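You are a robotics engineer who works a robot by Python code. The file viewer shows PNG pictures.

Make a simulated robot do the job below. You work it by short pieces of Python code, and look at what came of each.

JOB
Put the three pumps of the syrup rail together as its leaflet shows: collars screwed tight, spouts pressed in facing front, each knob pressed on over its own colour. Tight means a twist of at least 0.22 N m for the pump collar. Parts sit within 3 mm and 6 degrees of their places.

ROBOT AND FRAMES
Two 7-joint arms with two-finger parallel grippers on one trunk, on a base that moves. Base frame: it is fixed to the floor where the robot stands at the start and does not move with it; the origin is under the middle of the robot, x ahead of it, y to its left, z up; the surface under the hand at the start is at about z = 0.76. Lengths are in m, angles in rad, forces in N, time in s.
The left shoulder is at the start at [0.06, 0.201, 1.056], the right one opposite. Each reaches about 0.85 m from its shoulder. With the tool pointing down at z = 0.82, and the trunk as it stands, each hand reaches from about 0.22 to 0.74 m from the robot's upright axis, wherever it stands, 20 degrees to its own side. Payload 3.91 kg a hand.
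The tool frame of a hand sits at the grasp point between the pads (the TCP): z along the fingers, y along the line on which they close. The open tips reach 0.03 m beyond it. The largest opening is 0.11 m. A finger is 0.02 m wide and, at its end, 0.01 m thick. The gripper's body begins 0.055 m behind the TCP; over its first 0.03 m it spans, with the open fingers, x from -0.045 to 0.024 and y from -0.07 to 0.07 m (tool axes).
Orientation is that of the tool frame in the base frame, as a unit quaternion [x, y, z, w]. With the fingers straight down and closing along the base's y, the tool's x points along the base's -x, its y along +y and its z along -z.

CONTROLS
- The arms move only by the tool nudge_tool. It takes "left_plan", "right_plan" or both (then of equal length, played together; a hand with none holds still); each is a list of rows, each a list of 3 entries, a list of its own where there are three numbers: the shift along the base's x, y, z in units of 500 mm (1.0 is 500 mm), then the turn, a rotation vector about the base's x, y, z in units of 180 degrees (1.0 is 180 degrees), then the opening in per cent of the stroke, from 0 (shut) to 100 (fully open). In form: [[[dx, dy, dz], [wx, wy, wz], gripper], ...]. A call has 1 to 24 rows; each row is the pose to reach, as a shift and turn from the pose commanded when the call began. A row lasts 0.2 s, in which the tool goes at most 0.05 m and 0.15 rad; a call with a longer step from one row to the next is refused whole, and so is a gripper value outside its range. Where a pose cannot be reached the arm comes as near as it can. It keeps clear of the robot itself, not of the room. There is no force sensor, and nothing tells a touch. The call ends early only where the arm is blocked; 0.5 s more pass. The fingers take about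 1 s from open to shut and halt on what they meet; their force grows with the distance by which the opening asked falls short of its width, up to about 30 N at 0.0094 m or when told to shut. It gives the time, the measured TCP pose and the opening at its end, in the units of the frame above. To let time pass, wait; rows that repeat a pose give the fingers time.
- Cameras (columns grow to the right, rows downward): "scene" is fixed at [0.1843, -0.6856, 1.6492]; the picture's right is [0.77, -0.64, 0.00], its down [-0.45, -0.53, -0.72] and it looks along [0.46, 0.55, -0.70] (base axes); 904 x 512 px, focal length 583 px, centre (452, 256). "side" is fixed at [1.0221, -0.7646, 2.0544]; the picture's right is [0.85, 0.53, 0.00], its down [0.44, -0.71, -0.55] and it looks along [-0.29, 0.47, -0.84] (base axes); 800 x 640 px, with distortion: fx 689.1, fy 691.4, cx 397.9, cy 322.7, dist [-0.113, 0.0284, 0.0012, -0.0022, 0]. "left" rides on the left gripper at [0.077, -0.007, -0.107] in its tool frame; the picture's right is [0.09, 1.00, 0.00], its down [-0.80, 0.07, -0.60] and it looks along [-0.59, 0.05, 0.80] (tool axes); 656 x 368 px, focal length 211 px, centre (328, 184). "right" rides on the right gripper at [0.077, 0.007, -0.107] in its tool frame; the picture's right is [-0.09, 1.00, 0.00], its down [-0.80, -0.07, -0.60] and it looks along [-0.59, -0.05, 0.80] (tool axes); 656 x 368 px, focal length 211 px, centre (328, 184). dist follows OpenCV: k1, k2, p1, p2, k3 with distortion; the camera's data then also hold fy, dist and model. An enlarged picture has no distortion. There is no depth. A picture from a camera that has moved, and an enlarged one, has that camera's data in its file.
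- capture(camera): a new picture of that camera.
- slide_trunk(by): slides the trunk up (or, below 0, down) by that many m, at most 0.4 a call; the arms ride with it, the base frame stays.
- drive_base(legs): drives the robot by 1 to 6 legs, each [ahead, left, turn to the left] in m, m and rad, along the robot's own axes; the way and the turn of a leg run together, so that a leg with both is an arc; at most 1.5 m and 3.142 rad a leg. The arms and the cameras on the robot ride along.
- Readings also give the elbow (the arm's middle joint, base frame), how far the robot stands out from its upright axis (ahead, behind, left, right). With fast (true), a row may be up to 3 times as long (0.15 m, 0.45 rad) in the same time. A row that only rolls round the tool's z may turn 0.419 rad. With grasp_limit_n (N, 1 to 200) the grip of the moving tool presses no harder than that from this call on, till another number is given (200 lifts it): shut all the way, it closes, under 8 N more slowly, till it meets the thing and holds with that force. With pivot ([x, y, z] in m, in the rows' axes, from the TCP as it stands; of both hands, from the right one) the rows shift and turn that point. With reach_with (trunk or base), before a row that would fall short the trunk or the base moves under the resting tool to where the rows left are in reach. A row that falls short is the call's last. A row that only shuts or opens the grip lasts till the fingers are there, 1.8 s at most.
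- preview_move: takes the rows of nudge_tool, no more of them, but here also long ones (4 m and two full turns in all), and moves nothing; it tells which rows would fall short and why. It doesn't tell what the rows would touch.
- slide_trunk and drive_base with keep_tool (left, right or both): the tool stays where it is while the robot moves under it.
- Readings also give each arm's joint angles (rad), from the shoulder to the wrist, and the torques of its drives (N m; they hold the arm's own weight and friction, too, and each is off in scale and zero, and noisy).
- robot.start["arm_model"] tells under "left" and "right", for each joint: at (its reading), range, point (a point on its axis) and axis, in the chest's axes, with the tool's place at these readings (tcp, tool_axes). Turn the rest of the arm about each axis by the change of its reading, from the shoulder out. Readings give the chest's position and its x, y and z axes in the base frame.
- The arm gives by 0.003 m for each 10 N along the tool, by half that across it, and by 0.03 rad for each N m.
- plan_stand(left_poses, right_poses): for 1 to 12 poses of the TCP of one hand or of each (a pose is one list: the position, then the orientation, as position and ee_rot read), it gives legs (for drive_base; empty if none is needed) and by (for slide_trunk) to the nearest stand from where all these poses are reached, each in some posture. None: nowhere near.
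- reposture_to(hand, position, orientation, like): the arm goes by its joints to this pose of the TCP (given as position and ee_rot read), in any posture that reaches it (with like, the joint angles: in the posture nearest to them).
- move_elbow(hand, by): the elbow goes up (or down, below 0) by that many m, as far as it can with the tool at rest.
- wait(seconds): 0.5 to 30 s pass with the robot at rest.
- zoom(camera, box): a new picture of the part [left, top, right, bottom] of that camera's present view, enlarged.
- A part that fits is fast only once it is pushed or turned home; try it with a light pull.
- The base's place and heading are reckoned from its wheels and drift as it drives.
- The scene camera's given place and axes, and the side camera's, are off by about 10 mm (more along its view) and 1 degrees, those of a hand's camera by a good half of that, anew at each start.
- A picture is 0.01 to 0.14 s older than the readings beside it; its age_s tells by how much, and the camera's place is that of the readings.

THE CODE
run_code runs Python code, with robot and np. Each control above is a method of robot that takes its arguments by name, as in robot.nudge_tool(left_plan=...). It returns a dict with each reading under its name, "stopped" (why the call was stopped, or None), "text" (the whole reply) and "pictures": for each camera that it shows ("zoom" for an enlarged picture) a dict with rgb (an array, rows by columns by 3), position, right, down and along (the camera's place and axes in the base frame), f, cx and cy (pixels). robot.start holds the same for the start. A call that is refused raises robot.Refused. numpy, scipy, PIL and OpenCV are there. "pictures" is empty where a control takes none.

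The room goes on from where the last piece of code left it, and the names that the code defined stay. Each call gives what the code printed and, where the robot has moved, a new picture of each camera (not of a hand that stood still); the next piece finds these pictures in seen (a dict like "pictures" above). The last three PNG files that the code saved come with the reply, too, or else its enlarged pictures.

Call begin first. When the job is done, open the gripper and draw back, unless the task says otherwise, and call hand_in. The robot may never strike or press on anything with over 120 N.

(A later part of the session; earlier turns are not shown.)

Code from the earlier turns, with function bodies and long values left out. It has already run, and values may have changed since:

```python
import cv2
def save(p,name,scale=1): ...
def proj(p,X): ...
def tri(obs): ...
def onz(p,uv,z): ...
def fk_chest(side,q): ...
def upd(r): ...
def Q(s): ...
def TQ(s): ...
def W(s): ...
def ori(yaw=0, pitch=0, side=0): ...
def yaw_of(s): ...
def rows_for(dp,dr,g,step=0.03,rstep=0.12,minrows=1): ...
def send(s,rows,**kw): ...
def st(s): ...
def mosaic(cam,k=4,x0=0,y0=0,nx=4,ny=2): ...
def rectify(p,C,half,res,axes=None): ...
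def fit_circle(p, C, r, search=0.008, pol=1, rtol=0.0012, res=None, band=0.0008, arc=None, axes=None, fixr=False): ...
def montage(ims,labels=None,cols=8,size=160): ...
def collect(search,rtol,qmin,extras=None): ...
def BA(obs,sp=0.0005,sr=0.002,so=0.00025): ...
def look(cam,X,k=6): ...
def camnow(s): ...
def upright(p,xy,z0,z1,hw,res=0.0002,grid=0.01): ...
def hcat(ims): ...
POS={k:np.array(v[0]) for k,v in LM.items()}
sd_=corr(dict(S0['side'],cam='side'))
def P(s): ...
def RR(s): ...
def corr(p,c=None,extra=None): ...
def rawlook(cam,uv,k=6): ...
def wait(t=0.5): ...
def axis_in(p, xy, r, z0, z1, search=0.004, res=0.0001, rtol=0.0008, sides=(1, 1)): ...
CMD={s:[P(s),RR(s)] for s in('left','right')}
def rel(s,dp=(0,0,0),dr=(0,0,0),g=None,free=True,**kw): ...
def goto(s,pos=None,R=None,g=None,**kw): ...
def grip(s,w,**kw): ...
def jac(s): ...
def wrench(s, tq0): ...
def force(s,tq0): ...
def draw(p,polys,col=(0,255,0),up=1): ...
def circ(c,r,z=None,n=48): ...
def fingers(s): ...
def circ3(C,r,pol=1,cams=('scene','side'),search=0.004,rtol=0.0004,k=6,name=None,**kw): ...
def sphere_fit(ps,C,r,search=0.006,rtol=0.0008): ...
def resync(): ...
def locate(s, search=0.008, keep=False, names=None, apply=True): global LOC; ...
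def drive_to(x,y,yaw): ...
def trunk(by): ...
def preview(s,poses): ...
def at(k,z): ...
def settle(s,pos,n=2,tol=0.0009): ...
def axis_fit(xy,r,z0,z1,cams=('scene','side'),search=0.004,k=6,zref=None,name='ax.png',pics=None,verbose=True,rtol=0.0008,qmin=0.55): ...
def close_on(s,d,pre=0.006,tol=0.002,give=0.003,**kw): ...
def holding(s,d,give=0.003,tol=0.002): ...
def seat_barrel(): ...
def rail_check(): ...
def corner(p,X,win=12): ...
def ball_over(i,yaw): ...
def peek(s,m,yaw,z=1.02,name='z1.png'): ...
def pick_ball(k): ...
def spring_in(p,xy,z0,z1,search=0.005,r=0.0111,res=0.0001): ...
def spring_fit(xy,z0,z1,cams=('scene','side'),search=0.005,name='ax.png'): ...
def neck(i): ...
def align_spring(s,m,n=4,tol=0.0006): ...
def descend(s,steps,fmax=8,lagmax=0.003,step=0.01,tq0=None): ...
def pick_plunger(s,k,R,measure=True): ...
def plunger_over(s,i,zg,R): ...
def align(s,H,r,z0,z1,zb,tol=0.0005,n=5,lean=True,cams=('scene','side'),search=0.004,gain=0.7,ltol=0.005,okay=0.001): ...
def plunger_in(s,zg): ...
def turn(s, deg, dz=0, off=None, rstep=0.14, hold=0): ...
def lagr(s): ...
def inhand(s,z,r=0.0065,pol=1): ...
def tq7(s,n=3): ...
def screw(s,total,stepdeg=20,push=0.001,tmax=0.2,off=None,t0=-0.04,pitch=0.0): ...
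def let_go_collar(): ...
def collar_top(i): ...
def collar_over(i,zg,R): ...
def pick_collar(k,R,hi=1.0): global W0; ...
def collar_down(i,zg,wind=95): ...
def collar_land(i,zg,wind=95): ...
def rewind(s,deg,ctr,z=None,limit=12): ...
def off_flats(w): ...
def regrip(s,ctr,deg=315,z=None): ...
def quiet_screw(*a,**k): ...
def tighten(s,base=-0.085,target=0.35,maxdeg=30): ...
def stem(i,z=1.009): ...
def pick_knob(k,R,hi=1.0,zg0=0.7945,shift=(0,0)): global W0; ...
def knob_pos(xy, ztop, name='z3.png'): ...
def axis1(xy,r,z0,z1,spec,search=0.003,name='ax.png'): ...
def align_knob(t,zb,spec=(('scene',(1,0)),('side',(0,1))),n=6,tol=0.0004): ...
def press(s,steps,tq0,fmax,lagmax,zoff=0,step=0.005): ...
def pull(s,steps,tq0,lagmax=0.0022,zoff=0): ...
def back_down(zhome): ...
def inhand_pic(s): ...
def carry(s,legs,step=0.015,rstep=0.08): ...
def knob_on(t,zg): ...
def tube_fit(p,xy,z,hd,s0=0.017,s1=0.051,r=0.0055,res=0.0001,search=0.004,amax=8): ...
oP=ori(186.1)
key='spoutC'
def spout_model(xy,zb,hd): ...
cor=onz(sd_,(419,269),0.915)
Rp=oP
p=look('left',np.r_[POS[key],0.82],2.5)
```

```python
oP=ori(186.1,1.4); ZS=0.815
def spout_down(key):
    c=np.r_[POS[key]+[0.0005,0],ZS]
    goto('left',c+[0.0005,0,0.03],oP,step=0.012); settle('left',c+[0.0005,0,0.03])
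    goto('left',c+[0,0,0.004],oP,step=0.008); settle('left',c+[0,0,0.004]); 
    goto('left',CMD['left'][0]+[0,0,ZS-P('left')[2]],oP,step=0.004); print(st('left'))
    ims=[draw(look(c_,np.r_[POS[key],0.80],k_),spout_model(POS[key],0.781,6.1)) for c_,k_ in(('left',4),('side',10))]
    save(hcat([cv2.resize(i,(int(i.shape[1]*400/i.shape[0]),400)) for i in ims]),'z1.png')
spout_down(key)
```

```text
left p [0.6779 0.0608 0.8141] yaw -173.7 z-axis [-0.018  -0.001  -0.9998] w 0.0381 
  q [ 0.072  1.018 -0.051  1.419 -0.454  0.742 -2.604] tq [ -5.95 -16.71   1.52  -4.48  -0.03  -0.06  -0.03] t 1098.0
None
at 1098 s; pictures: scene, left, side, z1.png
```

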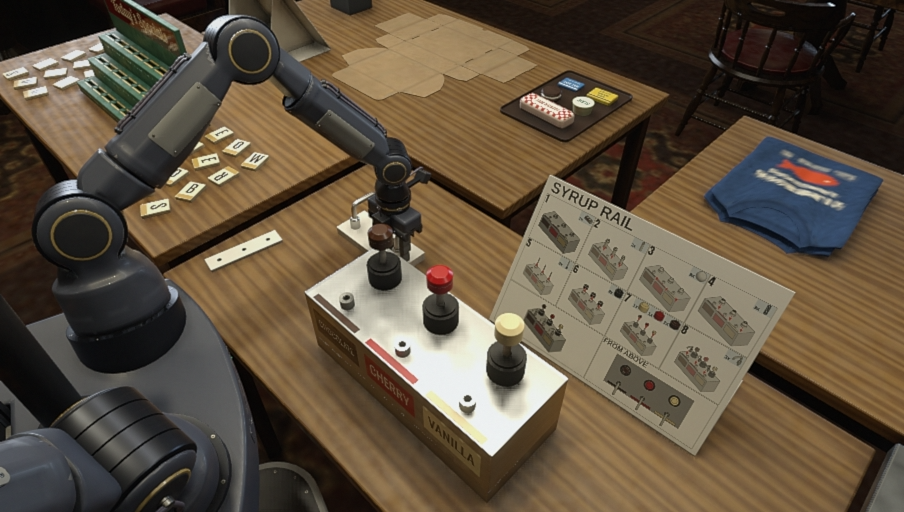

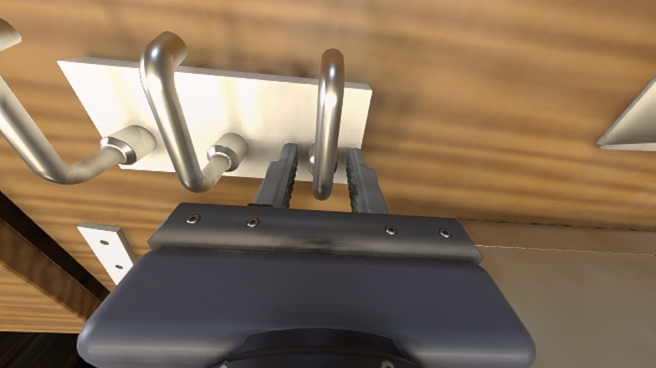

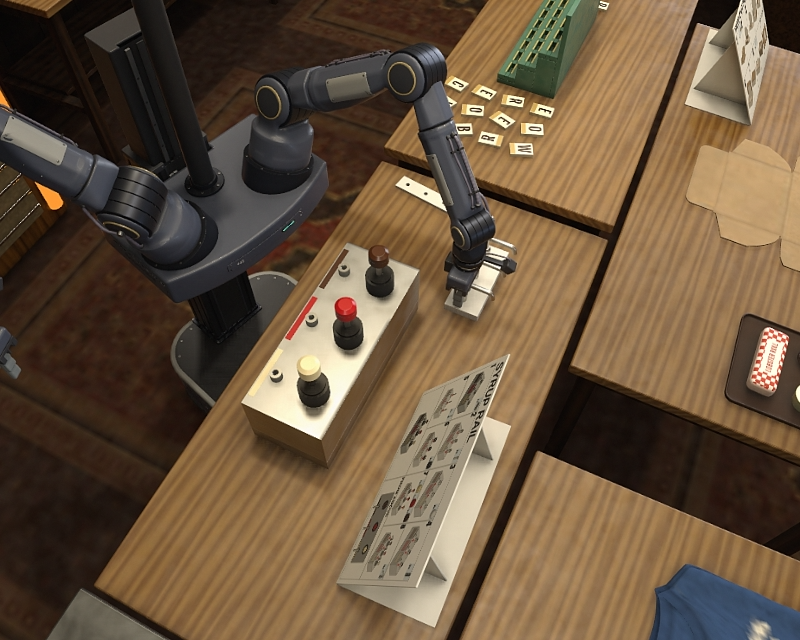

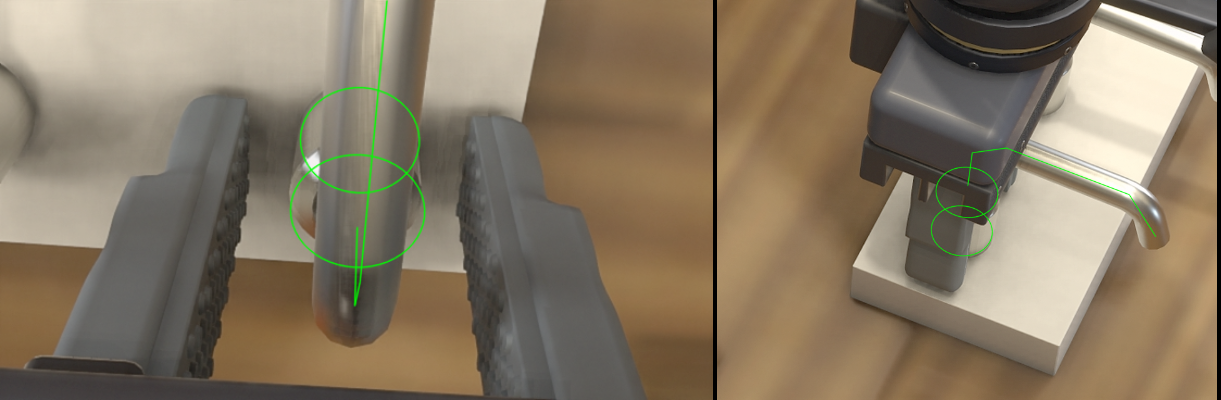

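```python
def spout_lift():
    tq0=TQ('left')
    close_on('left',0.022,pre=0.005,tol=0.0025,give=0.0015,grasp_limit_n=25)
    zg=P('left')[2]; print('F after grip',np.round(force('left',tq0),1))
    stuck=pull('left',[0.002,0.002,0.003,0.004,0.005,0.007,0.01],tq0,lagmax=0.003,zoff=zg-0.781)
    assert not stuck
    return zg
zg=spout_lift()
rel('left',[0,0,0.02],step=0.008); print(st('left'))
zb=P('left')[2]-(zg-0.781)
save(hcat([upright(look('side',np.r_[POS[key],zb],10),POS[key],zb-0.04,zb+0.04,0.03,res=0.00015),upright(look('scene',np.r_[POS[key],zb],10),POS[key],zb-0.04,zb+0.04,0.03,res=0.00015)]),'z1.png'); print(zb)
```

```text
grip width 0.0209 at [0.6779 0.0607 0.8141]
F after grip [-0.3  0.   1.9]
  part bottom 0.7835 lag [-0.1  0.7 -0.3] F [-2.5  0.4  5.7] w 0.0209
  part bottom 0.7868 lag [-1.2  0.7  1. ] F [-2.2 -0.2  3.1] w 0.0209
  part bottom 0.7894 lag [-0.4  0.5  0.6] F [-1.1 -0.1  2.6] w 0.0209
  part bottom 0.7949 lag [-1.1  1.4  2.1] F [ 0.4 -0.7  0.3] w 0.0209
  part bottom 0.7981 lag [0.6 0.4 0.3] F [-0.2 -0.3  1.6] w 0.0209
  part bottom 0.8056 lag [0.3 1.2 0.8] F [ 0.8 -0.5  0.1] w 0.0209
  part bottom 0.8153 lag [-1.  -0.5  0.5] F [-0.5  0.3  2. ] w 0.0209
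left p [0.6775 0.0611 0.8669] yaw -174.1 z-axis [-0.026  -0.0013 -0.9997] w 0.0209 
  q [ 0.054  0.908 -0.021  1.436 -0.442  0.85  -2.618] tq [ -6.01 -16.77   1.95  -5.28   0.06   0.11  -0.05] t 1105.2
None
0.8338
at 1105 s; pictures: scene, left, side, z1.png
```

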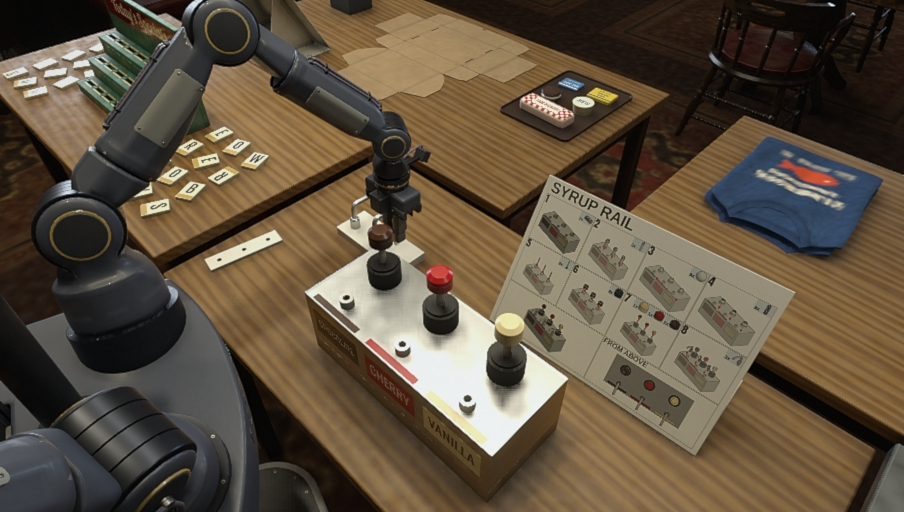

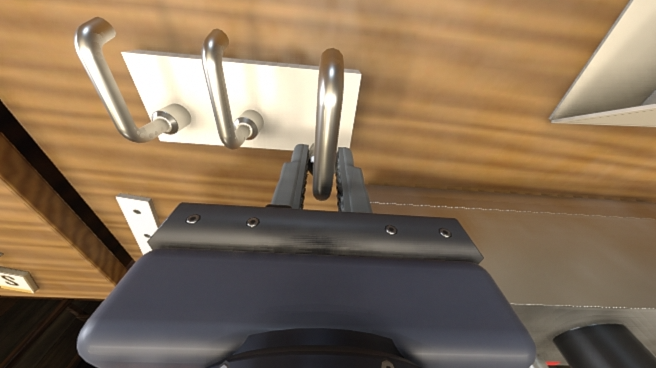

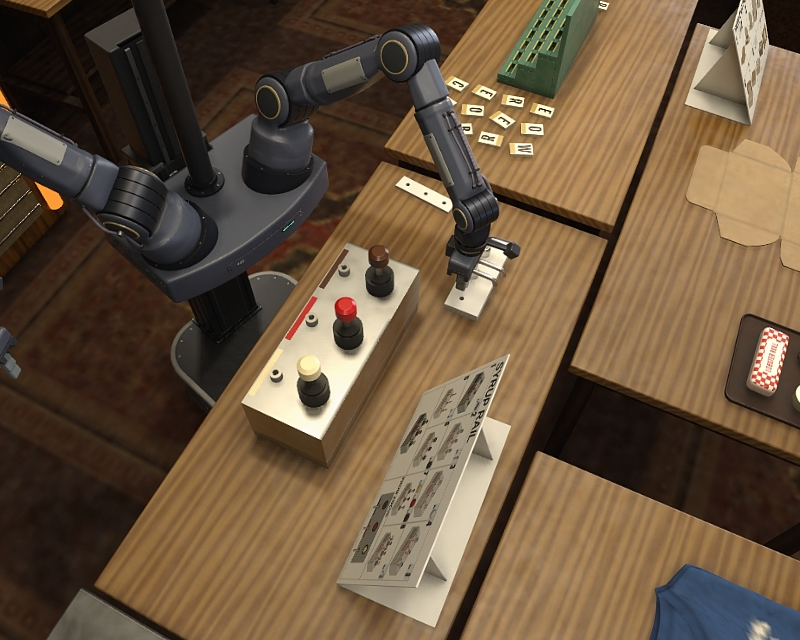

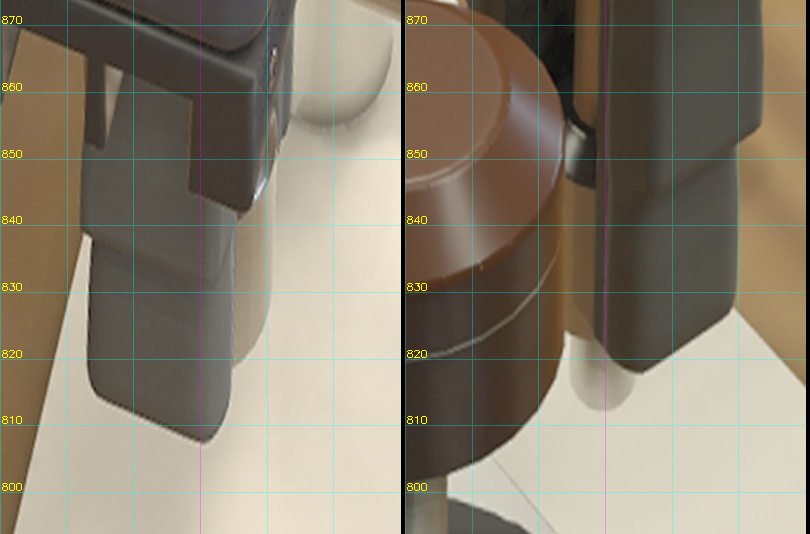

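```python
oS=ori(6.1)
def spout_over(sk):
    w=W('left'); S=POS[sk]
    carry('left',[(np.r_[P('left')[:2],1.0],ori(186.1)),([0.64,0.10,1.11],ori(186.1))],step=0.018)
    turn('left',90,rstep=0.1); turn('left',90,rstep=0.1); print(st('left')); assert abs(W('left')-w)<0.001
    assert preview('left',[(np.r_[S[:2],1.11],oS),(np.r_[S[:2],0.955],oS)])
    carry('left',[(np.r_[S[:2]-[0.01,0],1.11],oS),(np.r_[S[:2]-[0.003,0],1.0],oS)],step=0.018)
    goto('left',np.r_[S[:2],0.99],oS,step=0.008); settle('left',np.r_[S[:2],0.99]); print(st('left'))
def spout_pics(S,name='z1.png'):
    save(hcat([upright(look(c_,S+[0,0,0.02],10),S,0.91,1.0,0.03,res=0.00015) for c_ in('scene','side')]),name)
sk='sock3'; spout_over(sk); spout_pics(POS[sk]); print('hub bottom',P('left')[2]-(zg-0.781))
```

```text
at [0.6776 0.0599 1.0006] w 0.0209 q6 1.11
  at [0.6396 0.1005 1.1107] w 0.0209 q6 1.35
left p [0.6396 0.1006 1.1108] yaw 5.8 z-axis [-0.0043  0.0058 -1.    ] w 0.0209 
  q [-0.414  0.469 -0.534  1.405 -0.124  1.307  0.246] tq [ -4.23 -11.06   0.34  -6.84   0.03  -0.03  -0.07] t 1116.4
None
every row is in reach
  at [ 0.4937 -0.363   1.1107] w 0.0209 q6 1.58
  at [ 0.5012 -0.3629  0.9998] w 0.0209 q6 1.28
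left p [ 0.5045 -0.3633  0.9898] yaw 6.4 z-axis [-0.0001  0.002  -1.    ] w 0.0209 
  q [-0.974  1.232 -0.328  0.929  0.077  1.26   1.08 ] tq [ -4.33 -19.11  -0.76  -6.71   0.06  -0.08  -0.02] t 1126.3
None
hub bottom 0.9567
at 1126 s; pictures: scene, left, side, z2.png, z1.png
```

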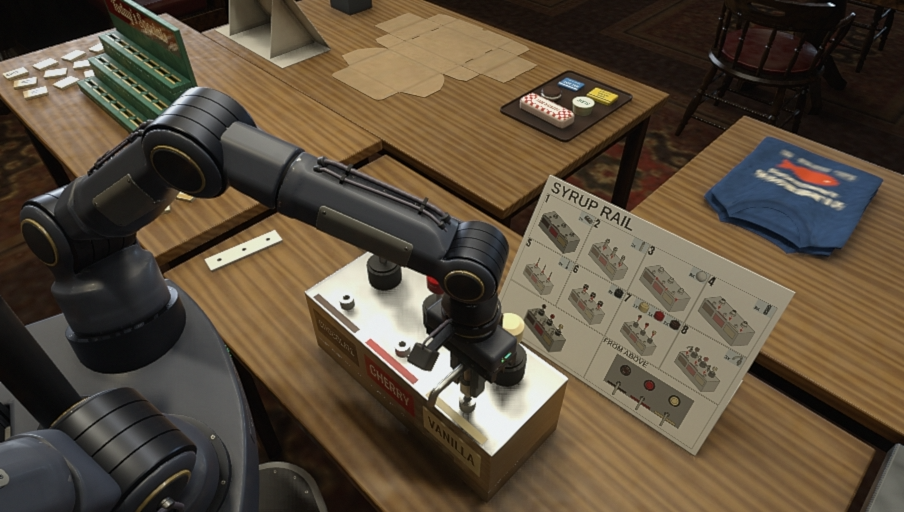

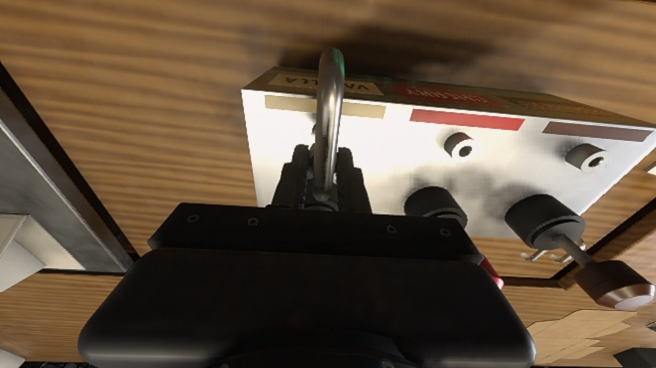

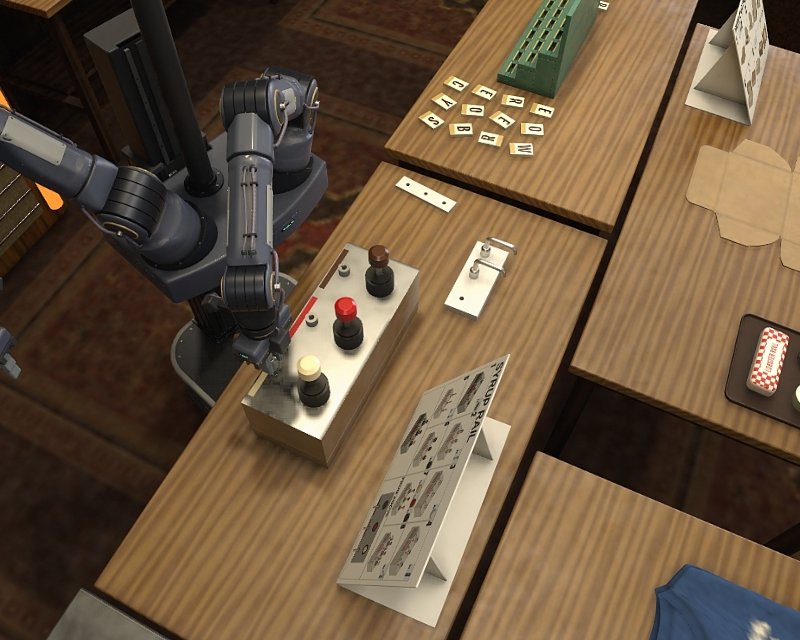

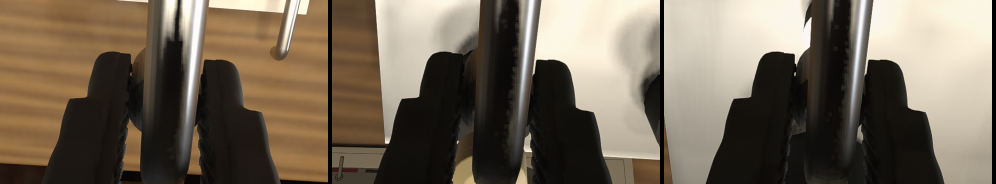

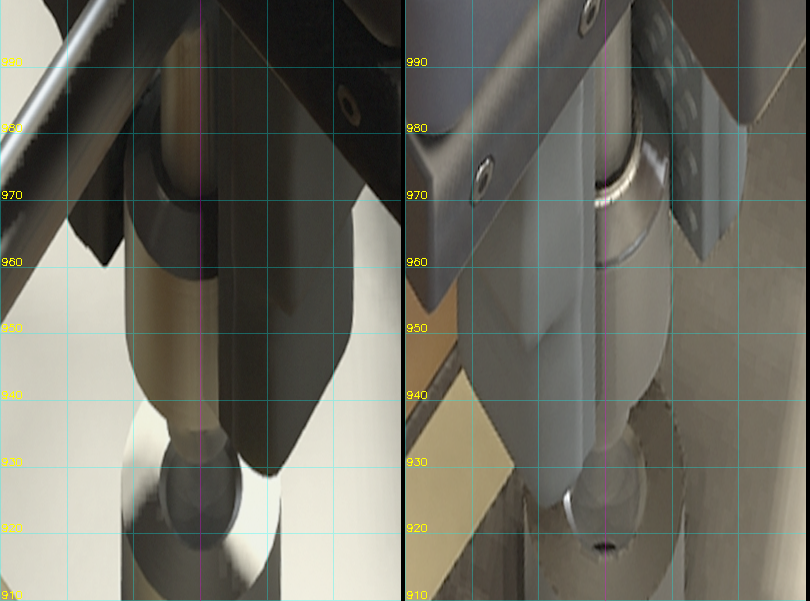

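```python
def hubz(): return P('left')[2]-(zg-0.781)
def align_spout(S,n=6,tol=0.0003):
    for i in range(n):
        zb=hubz(); c=axis1(S,0.011,zb-0.001,zb+0.012,(('scene',(1,0)),('side',(0,1))),search=0.0025); e=S[:2]-c
        if np.linalg.norm(e)<tol+0.00005*i or i==n-1: return np.linalg.norm(e)<0.0007
        rel('left',np.r_[0.7*e,0],free=False)
S=POS[sk].copy()
rel('left',[0,0,0.948-hubz()],step=0.005)
print(align_spout(S)); print(st('left'),hubz())
zb=hubz(); ims=[]
for c_ in('left','scene','side'):
    p=look(c_,S+[-0.034,-0.004,zb+0.058-S[2]],2 if c_=='left' else 8)
    f=tube_fit(p,S,zb+0.058,186.1,s0=0.025); ims.append(f['vis']); print(c_,'v %.2f ang %.1f k %.2f q %.1f'%(f['v']*1e3,f['ang'],f['k'],f['q']))
save(hcat(ims),'z2.png'); spout_pics(S)
```

```text
axis1 off [-0.19 -0.62] du 0.28 q0.94 du -0.61 q0.83
 axis1 off [-0.31 -0.62] du 0.19 q0.92 du -0.68 q0.83
 axis1 off [-0.27 -0.71] du 0.28 q0.92 du -0.72 q1.00
 axis1 off [-0.33  0.13] du -0.34 q0.89 du -0.10 q0.74
True
left p [ 0.5048 -0.3609  0.9811] yaw 6.4 z-axis [-0.0001  0.002  -1.    ] w 0.0209 
  q [-0.97   1.241 -0.326  0.941  0.077  1.241  1.077] tq [ -4.69 -19.75  -0.75  -6.74   0.02  -0.02  -0.06] t 1128.0
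None 0.948
left v -1.20 ang 186.2 k 0.02 q 8.9
scene v -0.00 ang 186.7 k 0.47 q 12.0
side v -3.40 ang 194.1 k 0.43 q 2.2
at 1128 s; pictures: scene, left, side, ax.png, z2.png, z1.png
```

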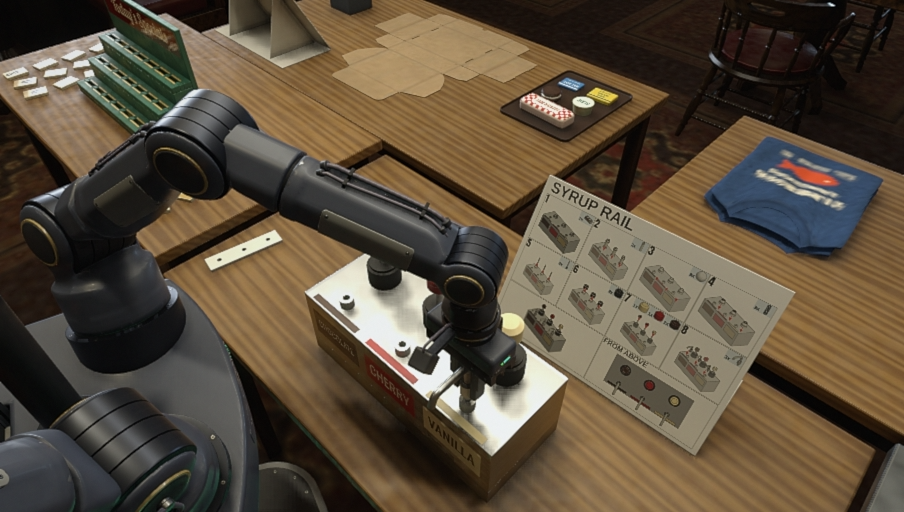

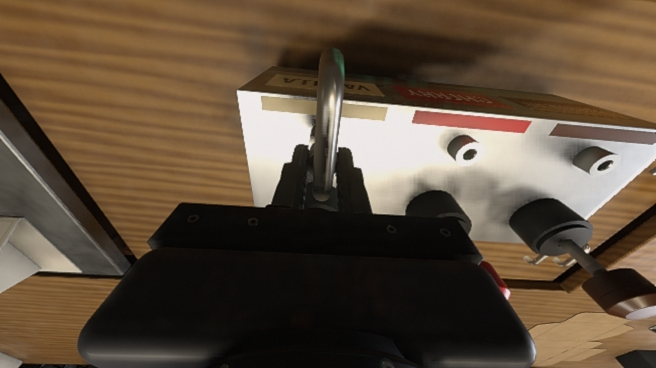

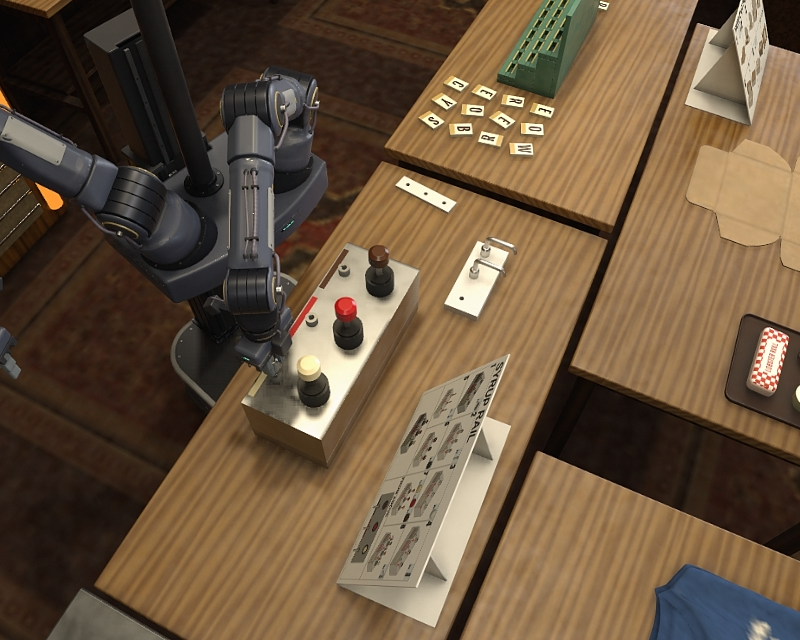

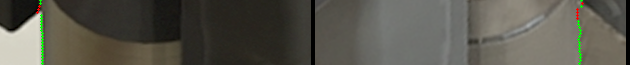

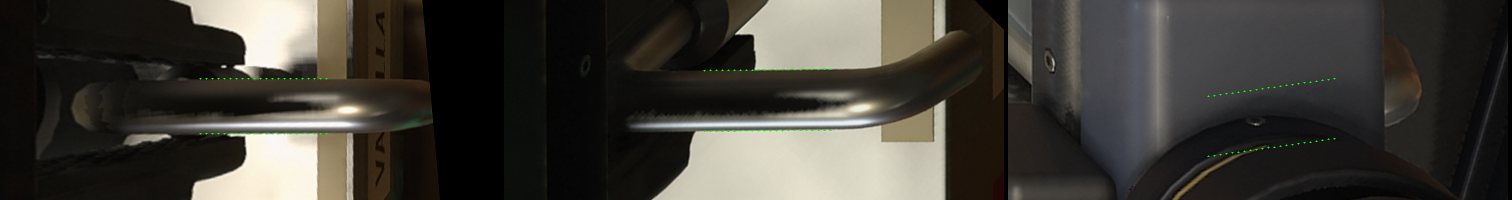

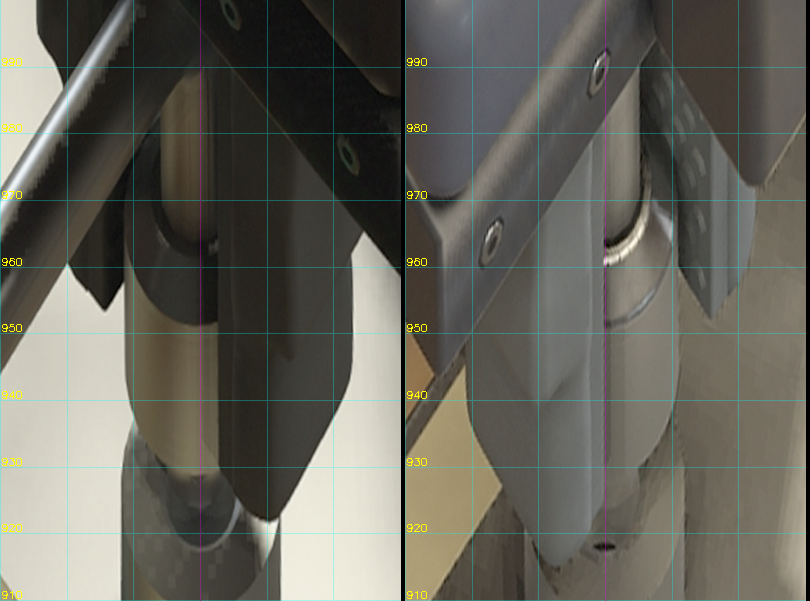

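```python
descend('left',[0.002]); tqa=TQ('left')
press('left',[0.002]*12,tqa,9,0.003,zoff=zg-0.781)
spout_pics(S)
```

```text
z 0.9788 cmd 0.9790 lag [ 1.6 -0.8 -0.2] dF [-0.7  0.2  0.5] w 0.0209
  part bottom 0.9445 lag [ 0.  -0.9  0.6] F [-0.4  0.8 -0.3] w 0.0209
  part bottom 0.9417 lag [ 0.  -0.2 -0.2] F [ 1.3 -0.6 -1.7] w 0.0209
  part bottom 0.9401 lag [-0.4  1.   0.2] F [ 0.4  1.  -1.3] w 0.0209
  part bottom 0.9377 lag [ 0.8 -0.  -0.2] F [ 1.6 -1.  -1.5] w 0.0209
  part bottom 0.9362 lag [-0.2 -0.6  0.3] F [ 2.8 -3.  -2.3] w 0.0209
  part bottom 0.9343 lag [ 0.1 -1.5  0.4] F [ 1.4 -0.7 -2.9] w 0.0209
  part bottom 0.9325 lag [0.2 0.2 0.6] F [ 1.2 -0.6 -1.5] w 0.0209
  part bottom 0.9308 lag [ 0.4 -0.4  0.9] F [ 1.1 -0.1 -2.5] w 0.0209
  part bottom 0.9303 lag [ 0.7 -0.7  2.4] F [ 0.7 -2.5 -7.3] w 0.0209
  part bottom 0.9303 lag [ 0.7 -0.7  4.4] F [  1.7  -1.9 -11.3] w 0.0209
at 1134 s; pictures: scene, left, side, z1.png
```

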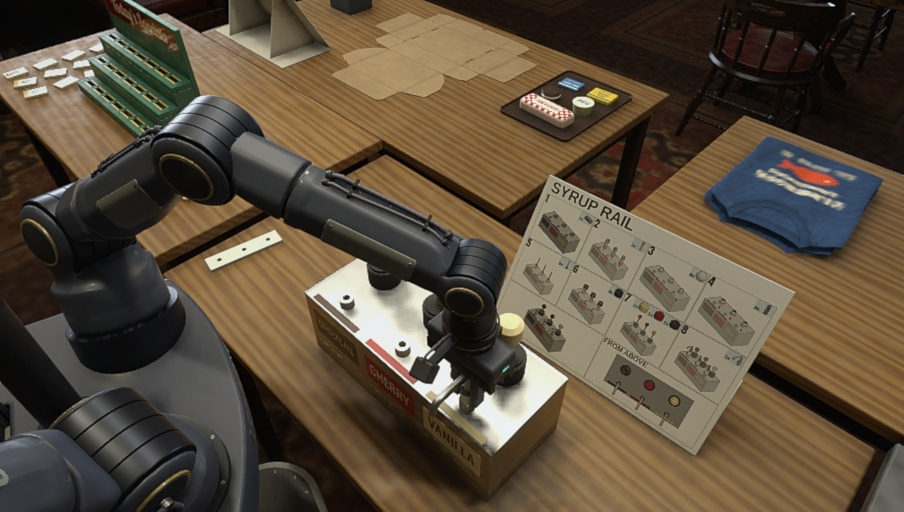

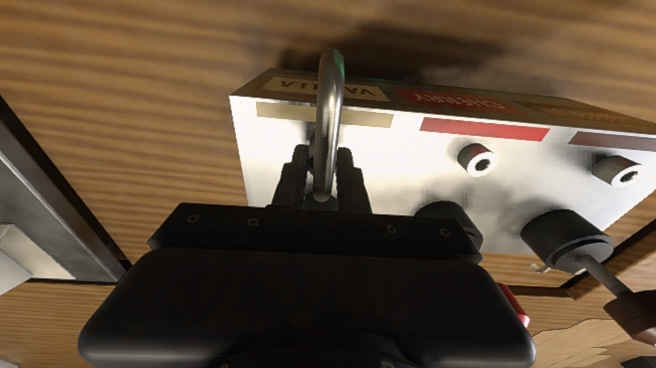

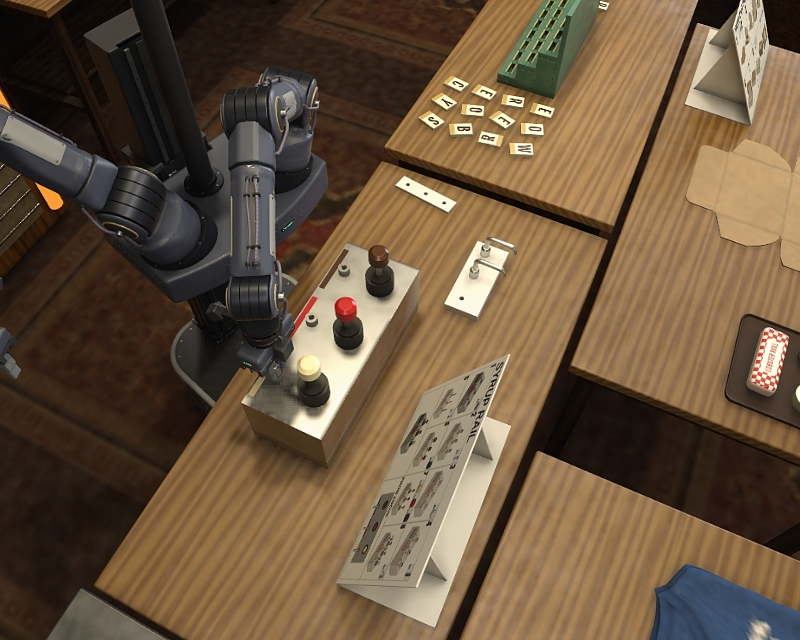

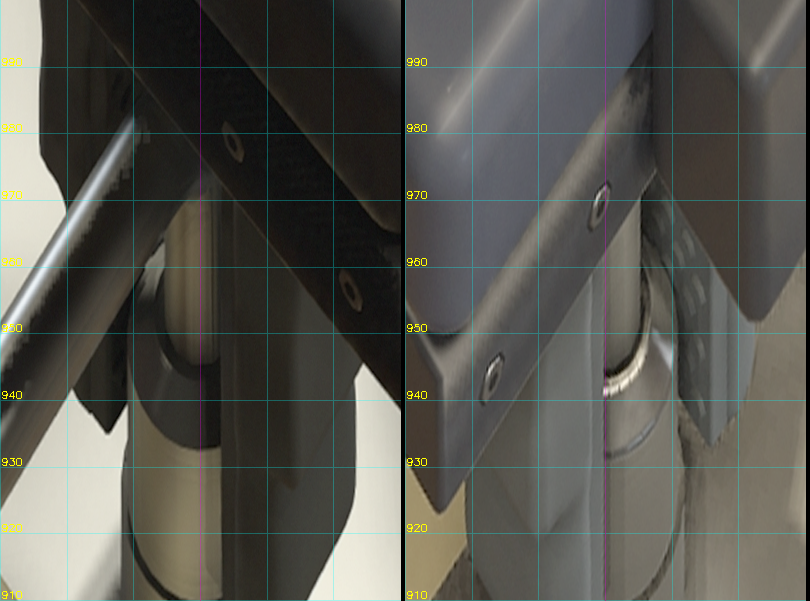

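```python
pa=look('scene',S+[0,0,0.0],16)
press('left',[0.002]*6,tqa,23,0.014,zoff=zg-0.781)
pb=look('scene',S+[0,0,0.0],16)
save(hcat([upright(p,S,0.895,0.95,0.02,res=0.0001) for p in(pa,pb)]),'z1.png')
```

```text
part bottom 0.9303 lag [ 0.7 -0.7  6.4] F [  0.4  -3.1 -14.7] w 0.0209
  part bottom 0.9303 lag [ 0.7 -0.7  8.4] F [  0.7  -4.3 -18.7] w 0.0209
  part bottom 0.9312 lag [ 0.7 -0.9 11.3] F [  0.4  -1.3 -21. ] w 0.0209
  part bottom 0.9307 lag [ 0.6 -0.9 12.8] F [  0.7  -2.2 -23.8] w 0.021
at 1136 s; pictures: scene, side, z1.png
```

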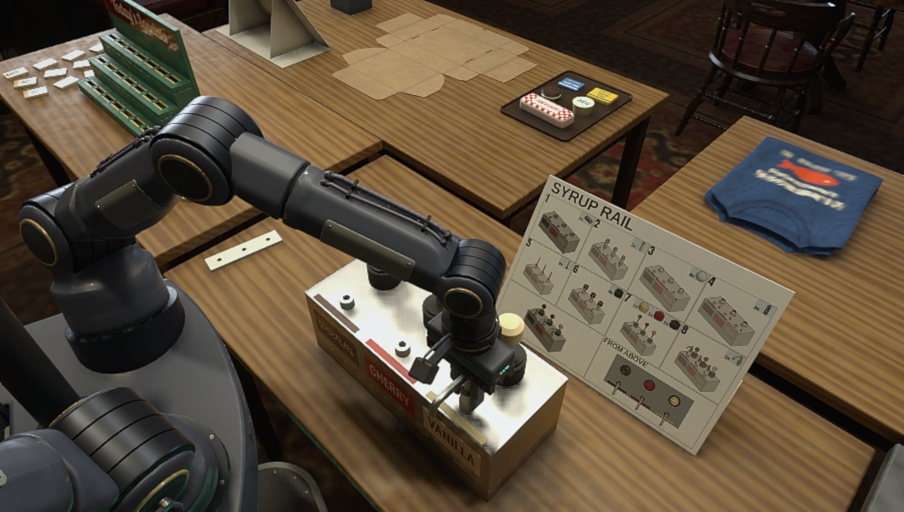

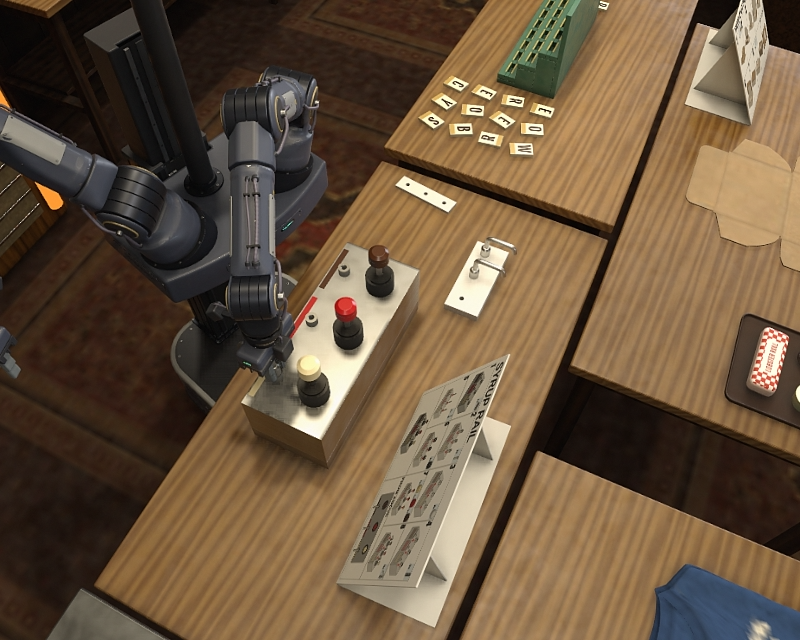

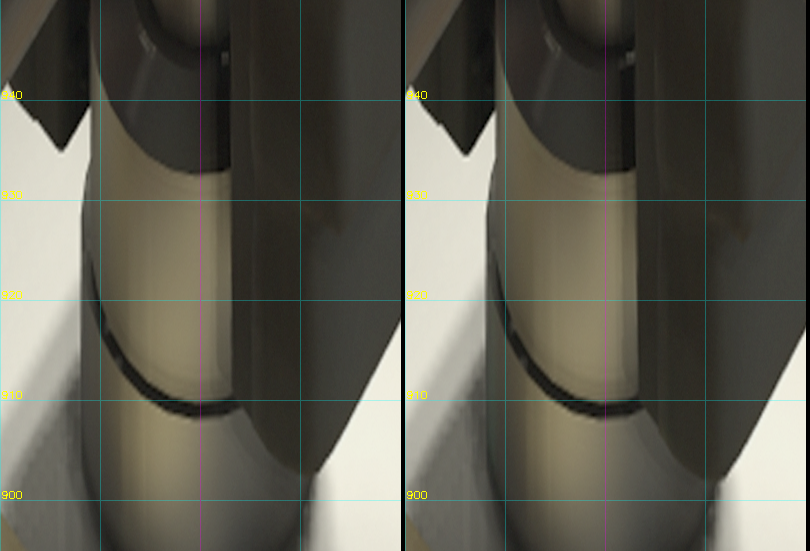

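```python
def spout_pull(S,tqa):
    rel('left',[0,0,P('left')[2]-CMD['left'][0][2]],step=0.005,free=False); zhome=P('left')[2]; print('home',hubz(),'F',np.round(force('left',tqa),1))
    ok=pull('left',[0.001]*6,tqa,lagmax=0.0024,zoff=zg-0.781)
    save(upright(look('scene',S,16),S,0.895,0.95,0.02,res=0.0001),'z1.png')
    return ok,zhome
ok,zhome=spout_pull(S,tqa); print(ok)
```

```text
home 0.9300999999999999 F [-0.4  3.   2. ]
  part bottom 0.9301 lag [ 1.7 -1.8 -1.6] F [-0.8  4.6  6.2] w 0.0208
  part bottom 0.9301 lag [ 1.7 -1.8 -2.6] F [-1.1  5.5  8.5] w 0.0208
True
at 1137 s; pictures: scene, side, z1.png
```

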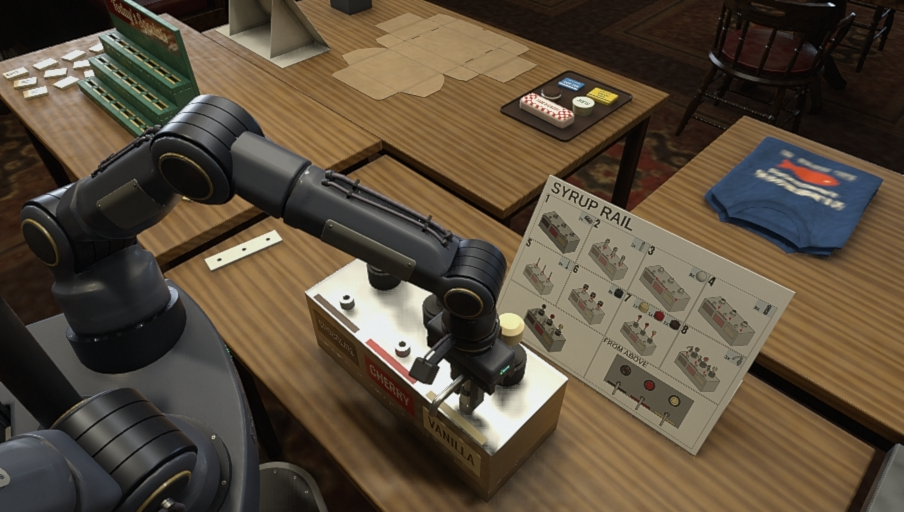

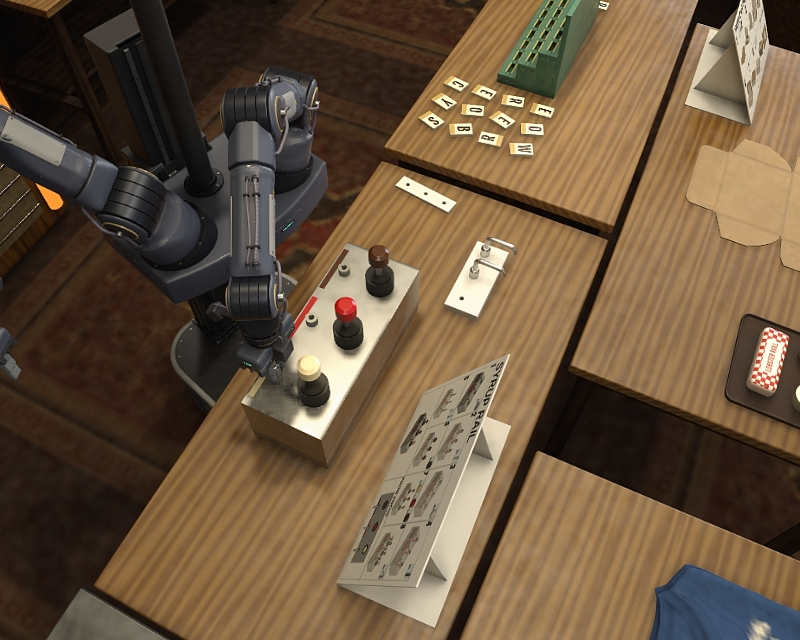

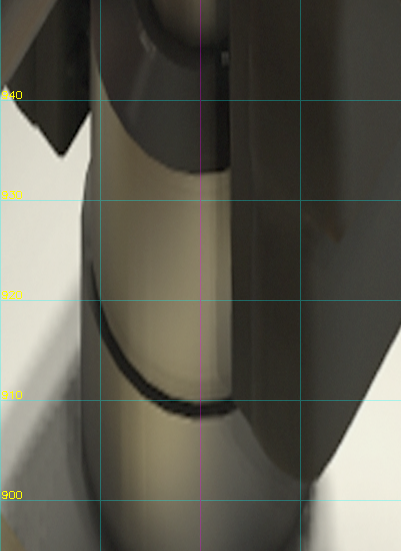

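```python
def unload_side(tqa,n=3):
    for i in range(n):
        F=force('left',tqa); lag=P('left')-CMD['left'][0]; print('  lag',np.round(lag*1e3,1),'F',np.round(F,1),'hub %.4f'%hubz())
        if np.linalg.norm(F[:2])<2.2 or i==n-1: break
        rel('left',np.r_[np.clip(-F[:2]/5000,-0.001,0.001),0],free=False)
unload_side(tqa,4)
pa=look('scene',S,16)
def spout_release(S,tqa,zhome):
    rel('left',[0,0,zhome-CMD['left'][0][2]],step=0.004,free=False)
    press('left',[0.002]*4,tqa,12,0.007,zoff=zg-0.781)
    rel('left',[0,0,zhome-0.0007-CMD['left'][0][2]],step=0.004,free=False)
    grip('left',0.04,hold=1); print(st('left'))
    rel('left',[0,0,0.075],step=0.012); rel('left',[0,0,0.075],step=0.025)
save(upright(pa,S,0.895,0.95,0.02,res=0.0001),'z1.png')
```

```text
lag [ 1.7 -1.8 -2.6] F [-1.1  5.5  8.5] hub 0.9301
  lag [ 1.6 -0.9 -2.5] F [ 1.3 -0.4  6.5] hub 0.9302
at 1138 s; pictures: scene, side, z1.png
```

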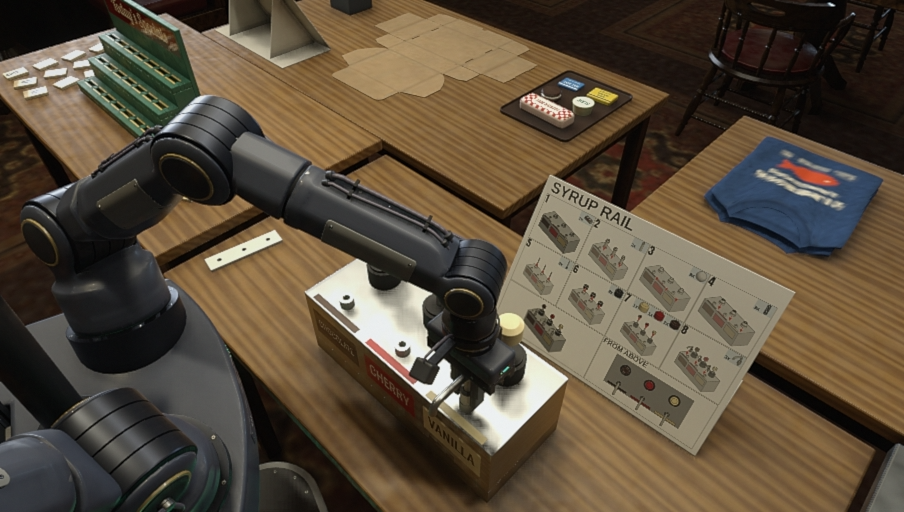

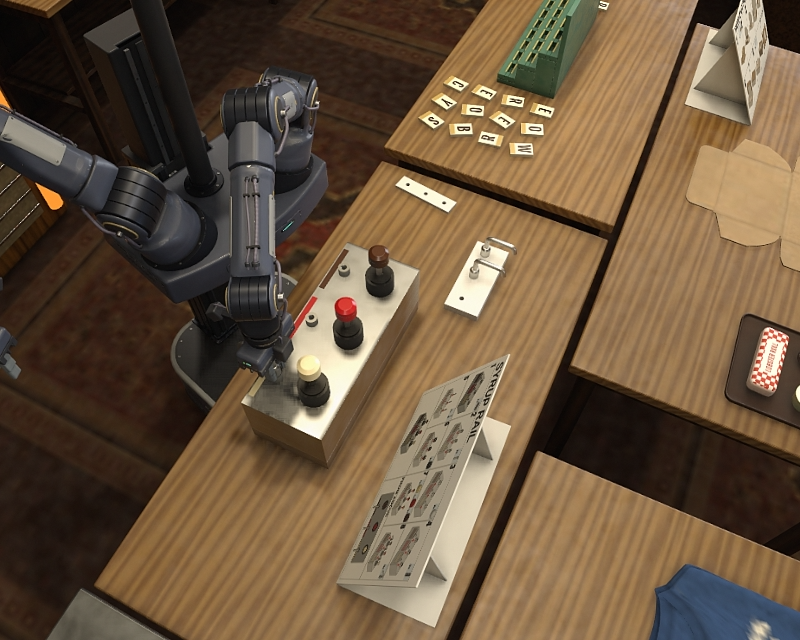

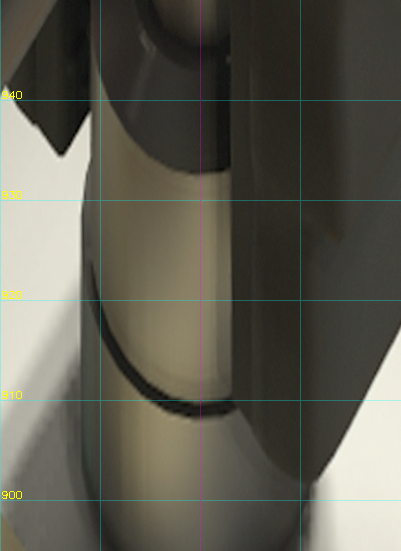

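```python
spout_release(S,tqa,zhome)
def spout_check(S,cams=('scene','side'),name='z2.png'):
    ims=[]
    for c_ in cams:
        p=look(c_,S+[-0.034,-0.004,0.058],4 if c_=='left' else 8)
        f=tube_fit(p,S,S[2]+0.059,186.1); ims.append(f['vis']); print(' ',c_,'v %.2f heading %.1f k %.2f q %.1f'%(f['v']*1e3,f['ang'],f['k'],f['q']))
    if name: save(hcat(ims),name)
    return ims
def to_spout(key):
    goto('left',[0.64,0.10,1.11],oS,g=0.038/0.11*100,step=0.035)
    turn('left',-180.0); print(st('left'))
    goto('left',np.r_[POS[key],0.96],ori(186.1),step=0.03)
    goto('left',np.r_[POS[key],0.885],oP,step=0.02); settle('left',np.r_[POS[key],0.885]); print(st('left'))
spout_check(S,('left',),'z3.png')
key='spoutB'; to_spout(key)
spout_check(S)
p=look('left',np.r_[POS[key],0.82],2.5)
save(draw(p,spout_model(POS[key],0.779,6.1)+fingers('left')),'z1.png')
```

```text
part bottom 0.9293 lag [ 0.3 -0.2  1.2] F [ 1.7 -0.2 -1.7] w 0.0208
  part bottom 0.9294 lag [ 0.3 -0.2  3.3] F [ 3.5 -5.  -7.8] w 0.0208
  part bottom 0.9293 lag [ 0.3 -0.2  5.2] F [  3.2  -5.8 -13.4] w 0.0208
left p [ 0.5055 -0.3627  0.9619] yaw 6.4 z-axis [ 0.002   0.0001 -1.    ] w 0.04 
  q [-0.963  1.267 -0.321  0.951  0.075  1.204  1.079] tq [ -4.38 -18.87  -0.73  -6.69   0.02   0.03  -0.02] t 1141.2
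None
  left v -2.40 heading 186.4 k 0.01 q 7.3
left p [0.6404 0.0997 1.1106] yaw -174.1 z-axis [-0.0019 -0.0021 -1.    ] w 0.038 
  q [-0.028  0.424  0.031  1.405 -0.37   1.351 -2.714] tq [ -4.34 -11.65   1.97  -6.76   0.09   0.05  -0.03] t 1152.5
None
left p [0.6705 0.1315 0.8851] yaw -174.0 z-axis [-0.0181  0.0011 -0.9998] w 0.038 
  q [ 0.162  0.799 -0.044  1.496 -0.422  0.843 -2.761] tq [ -5.74 -16.38   1.61  -4.74  -0.05  -0.04  -0.04] t 1155.5
None
  scene v -0.30 heading 186.6 k 0.46 q 13.7
  side v -0.30 heading 186.5 k 0.43 q 7.1
at 1155 s; pictures: scene, left, side, z3.png, z2.png, z1.png
```

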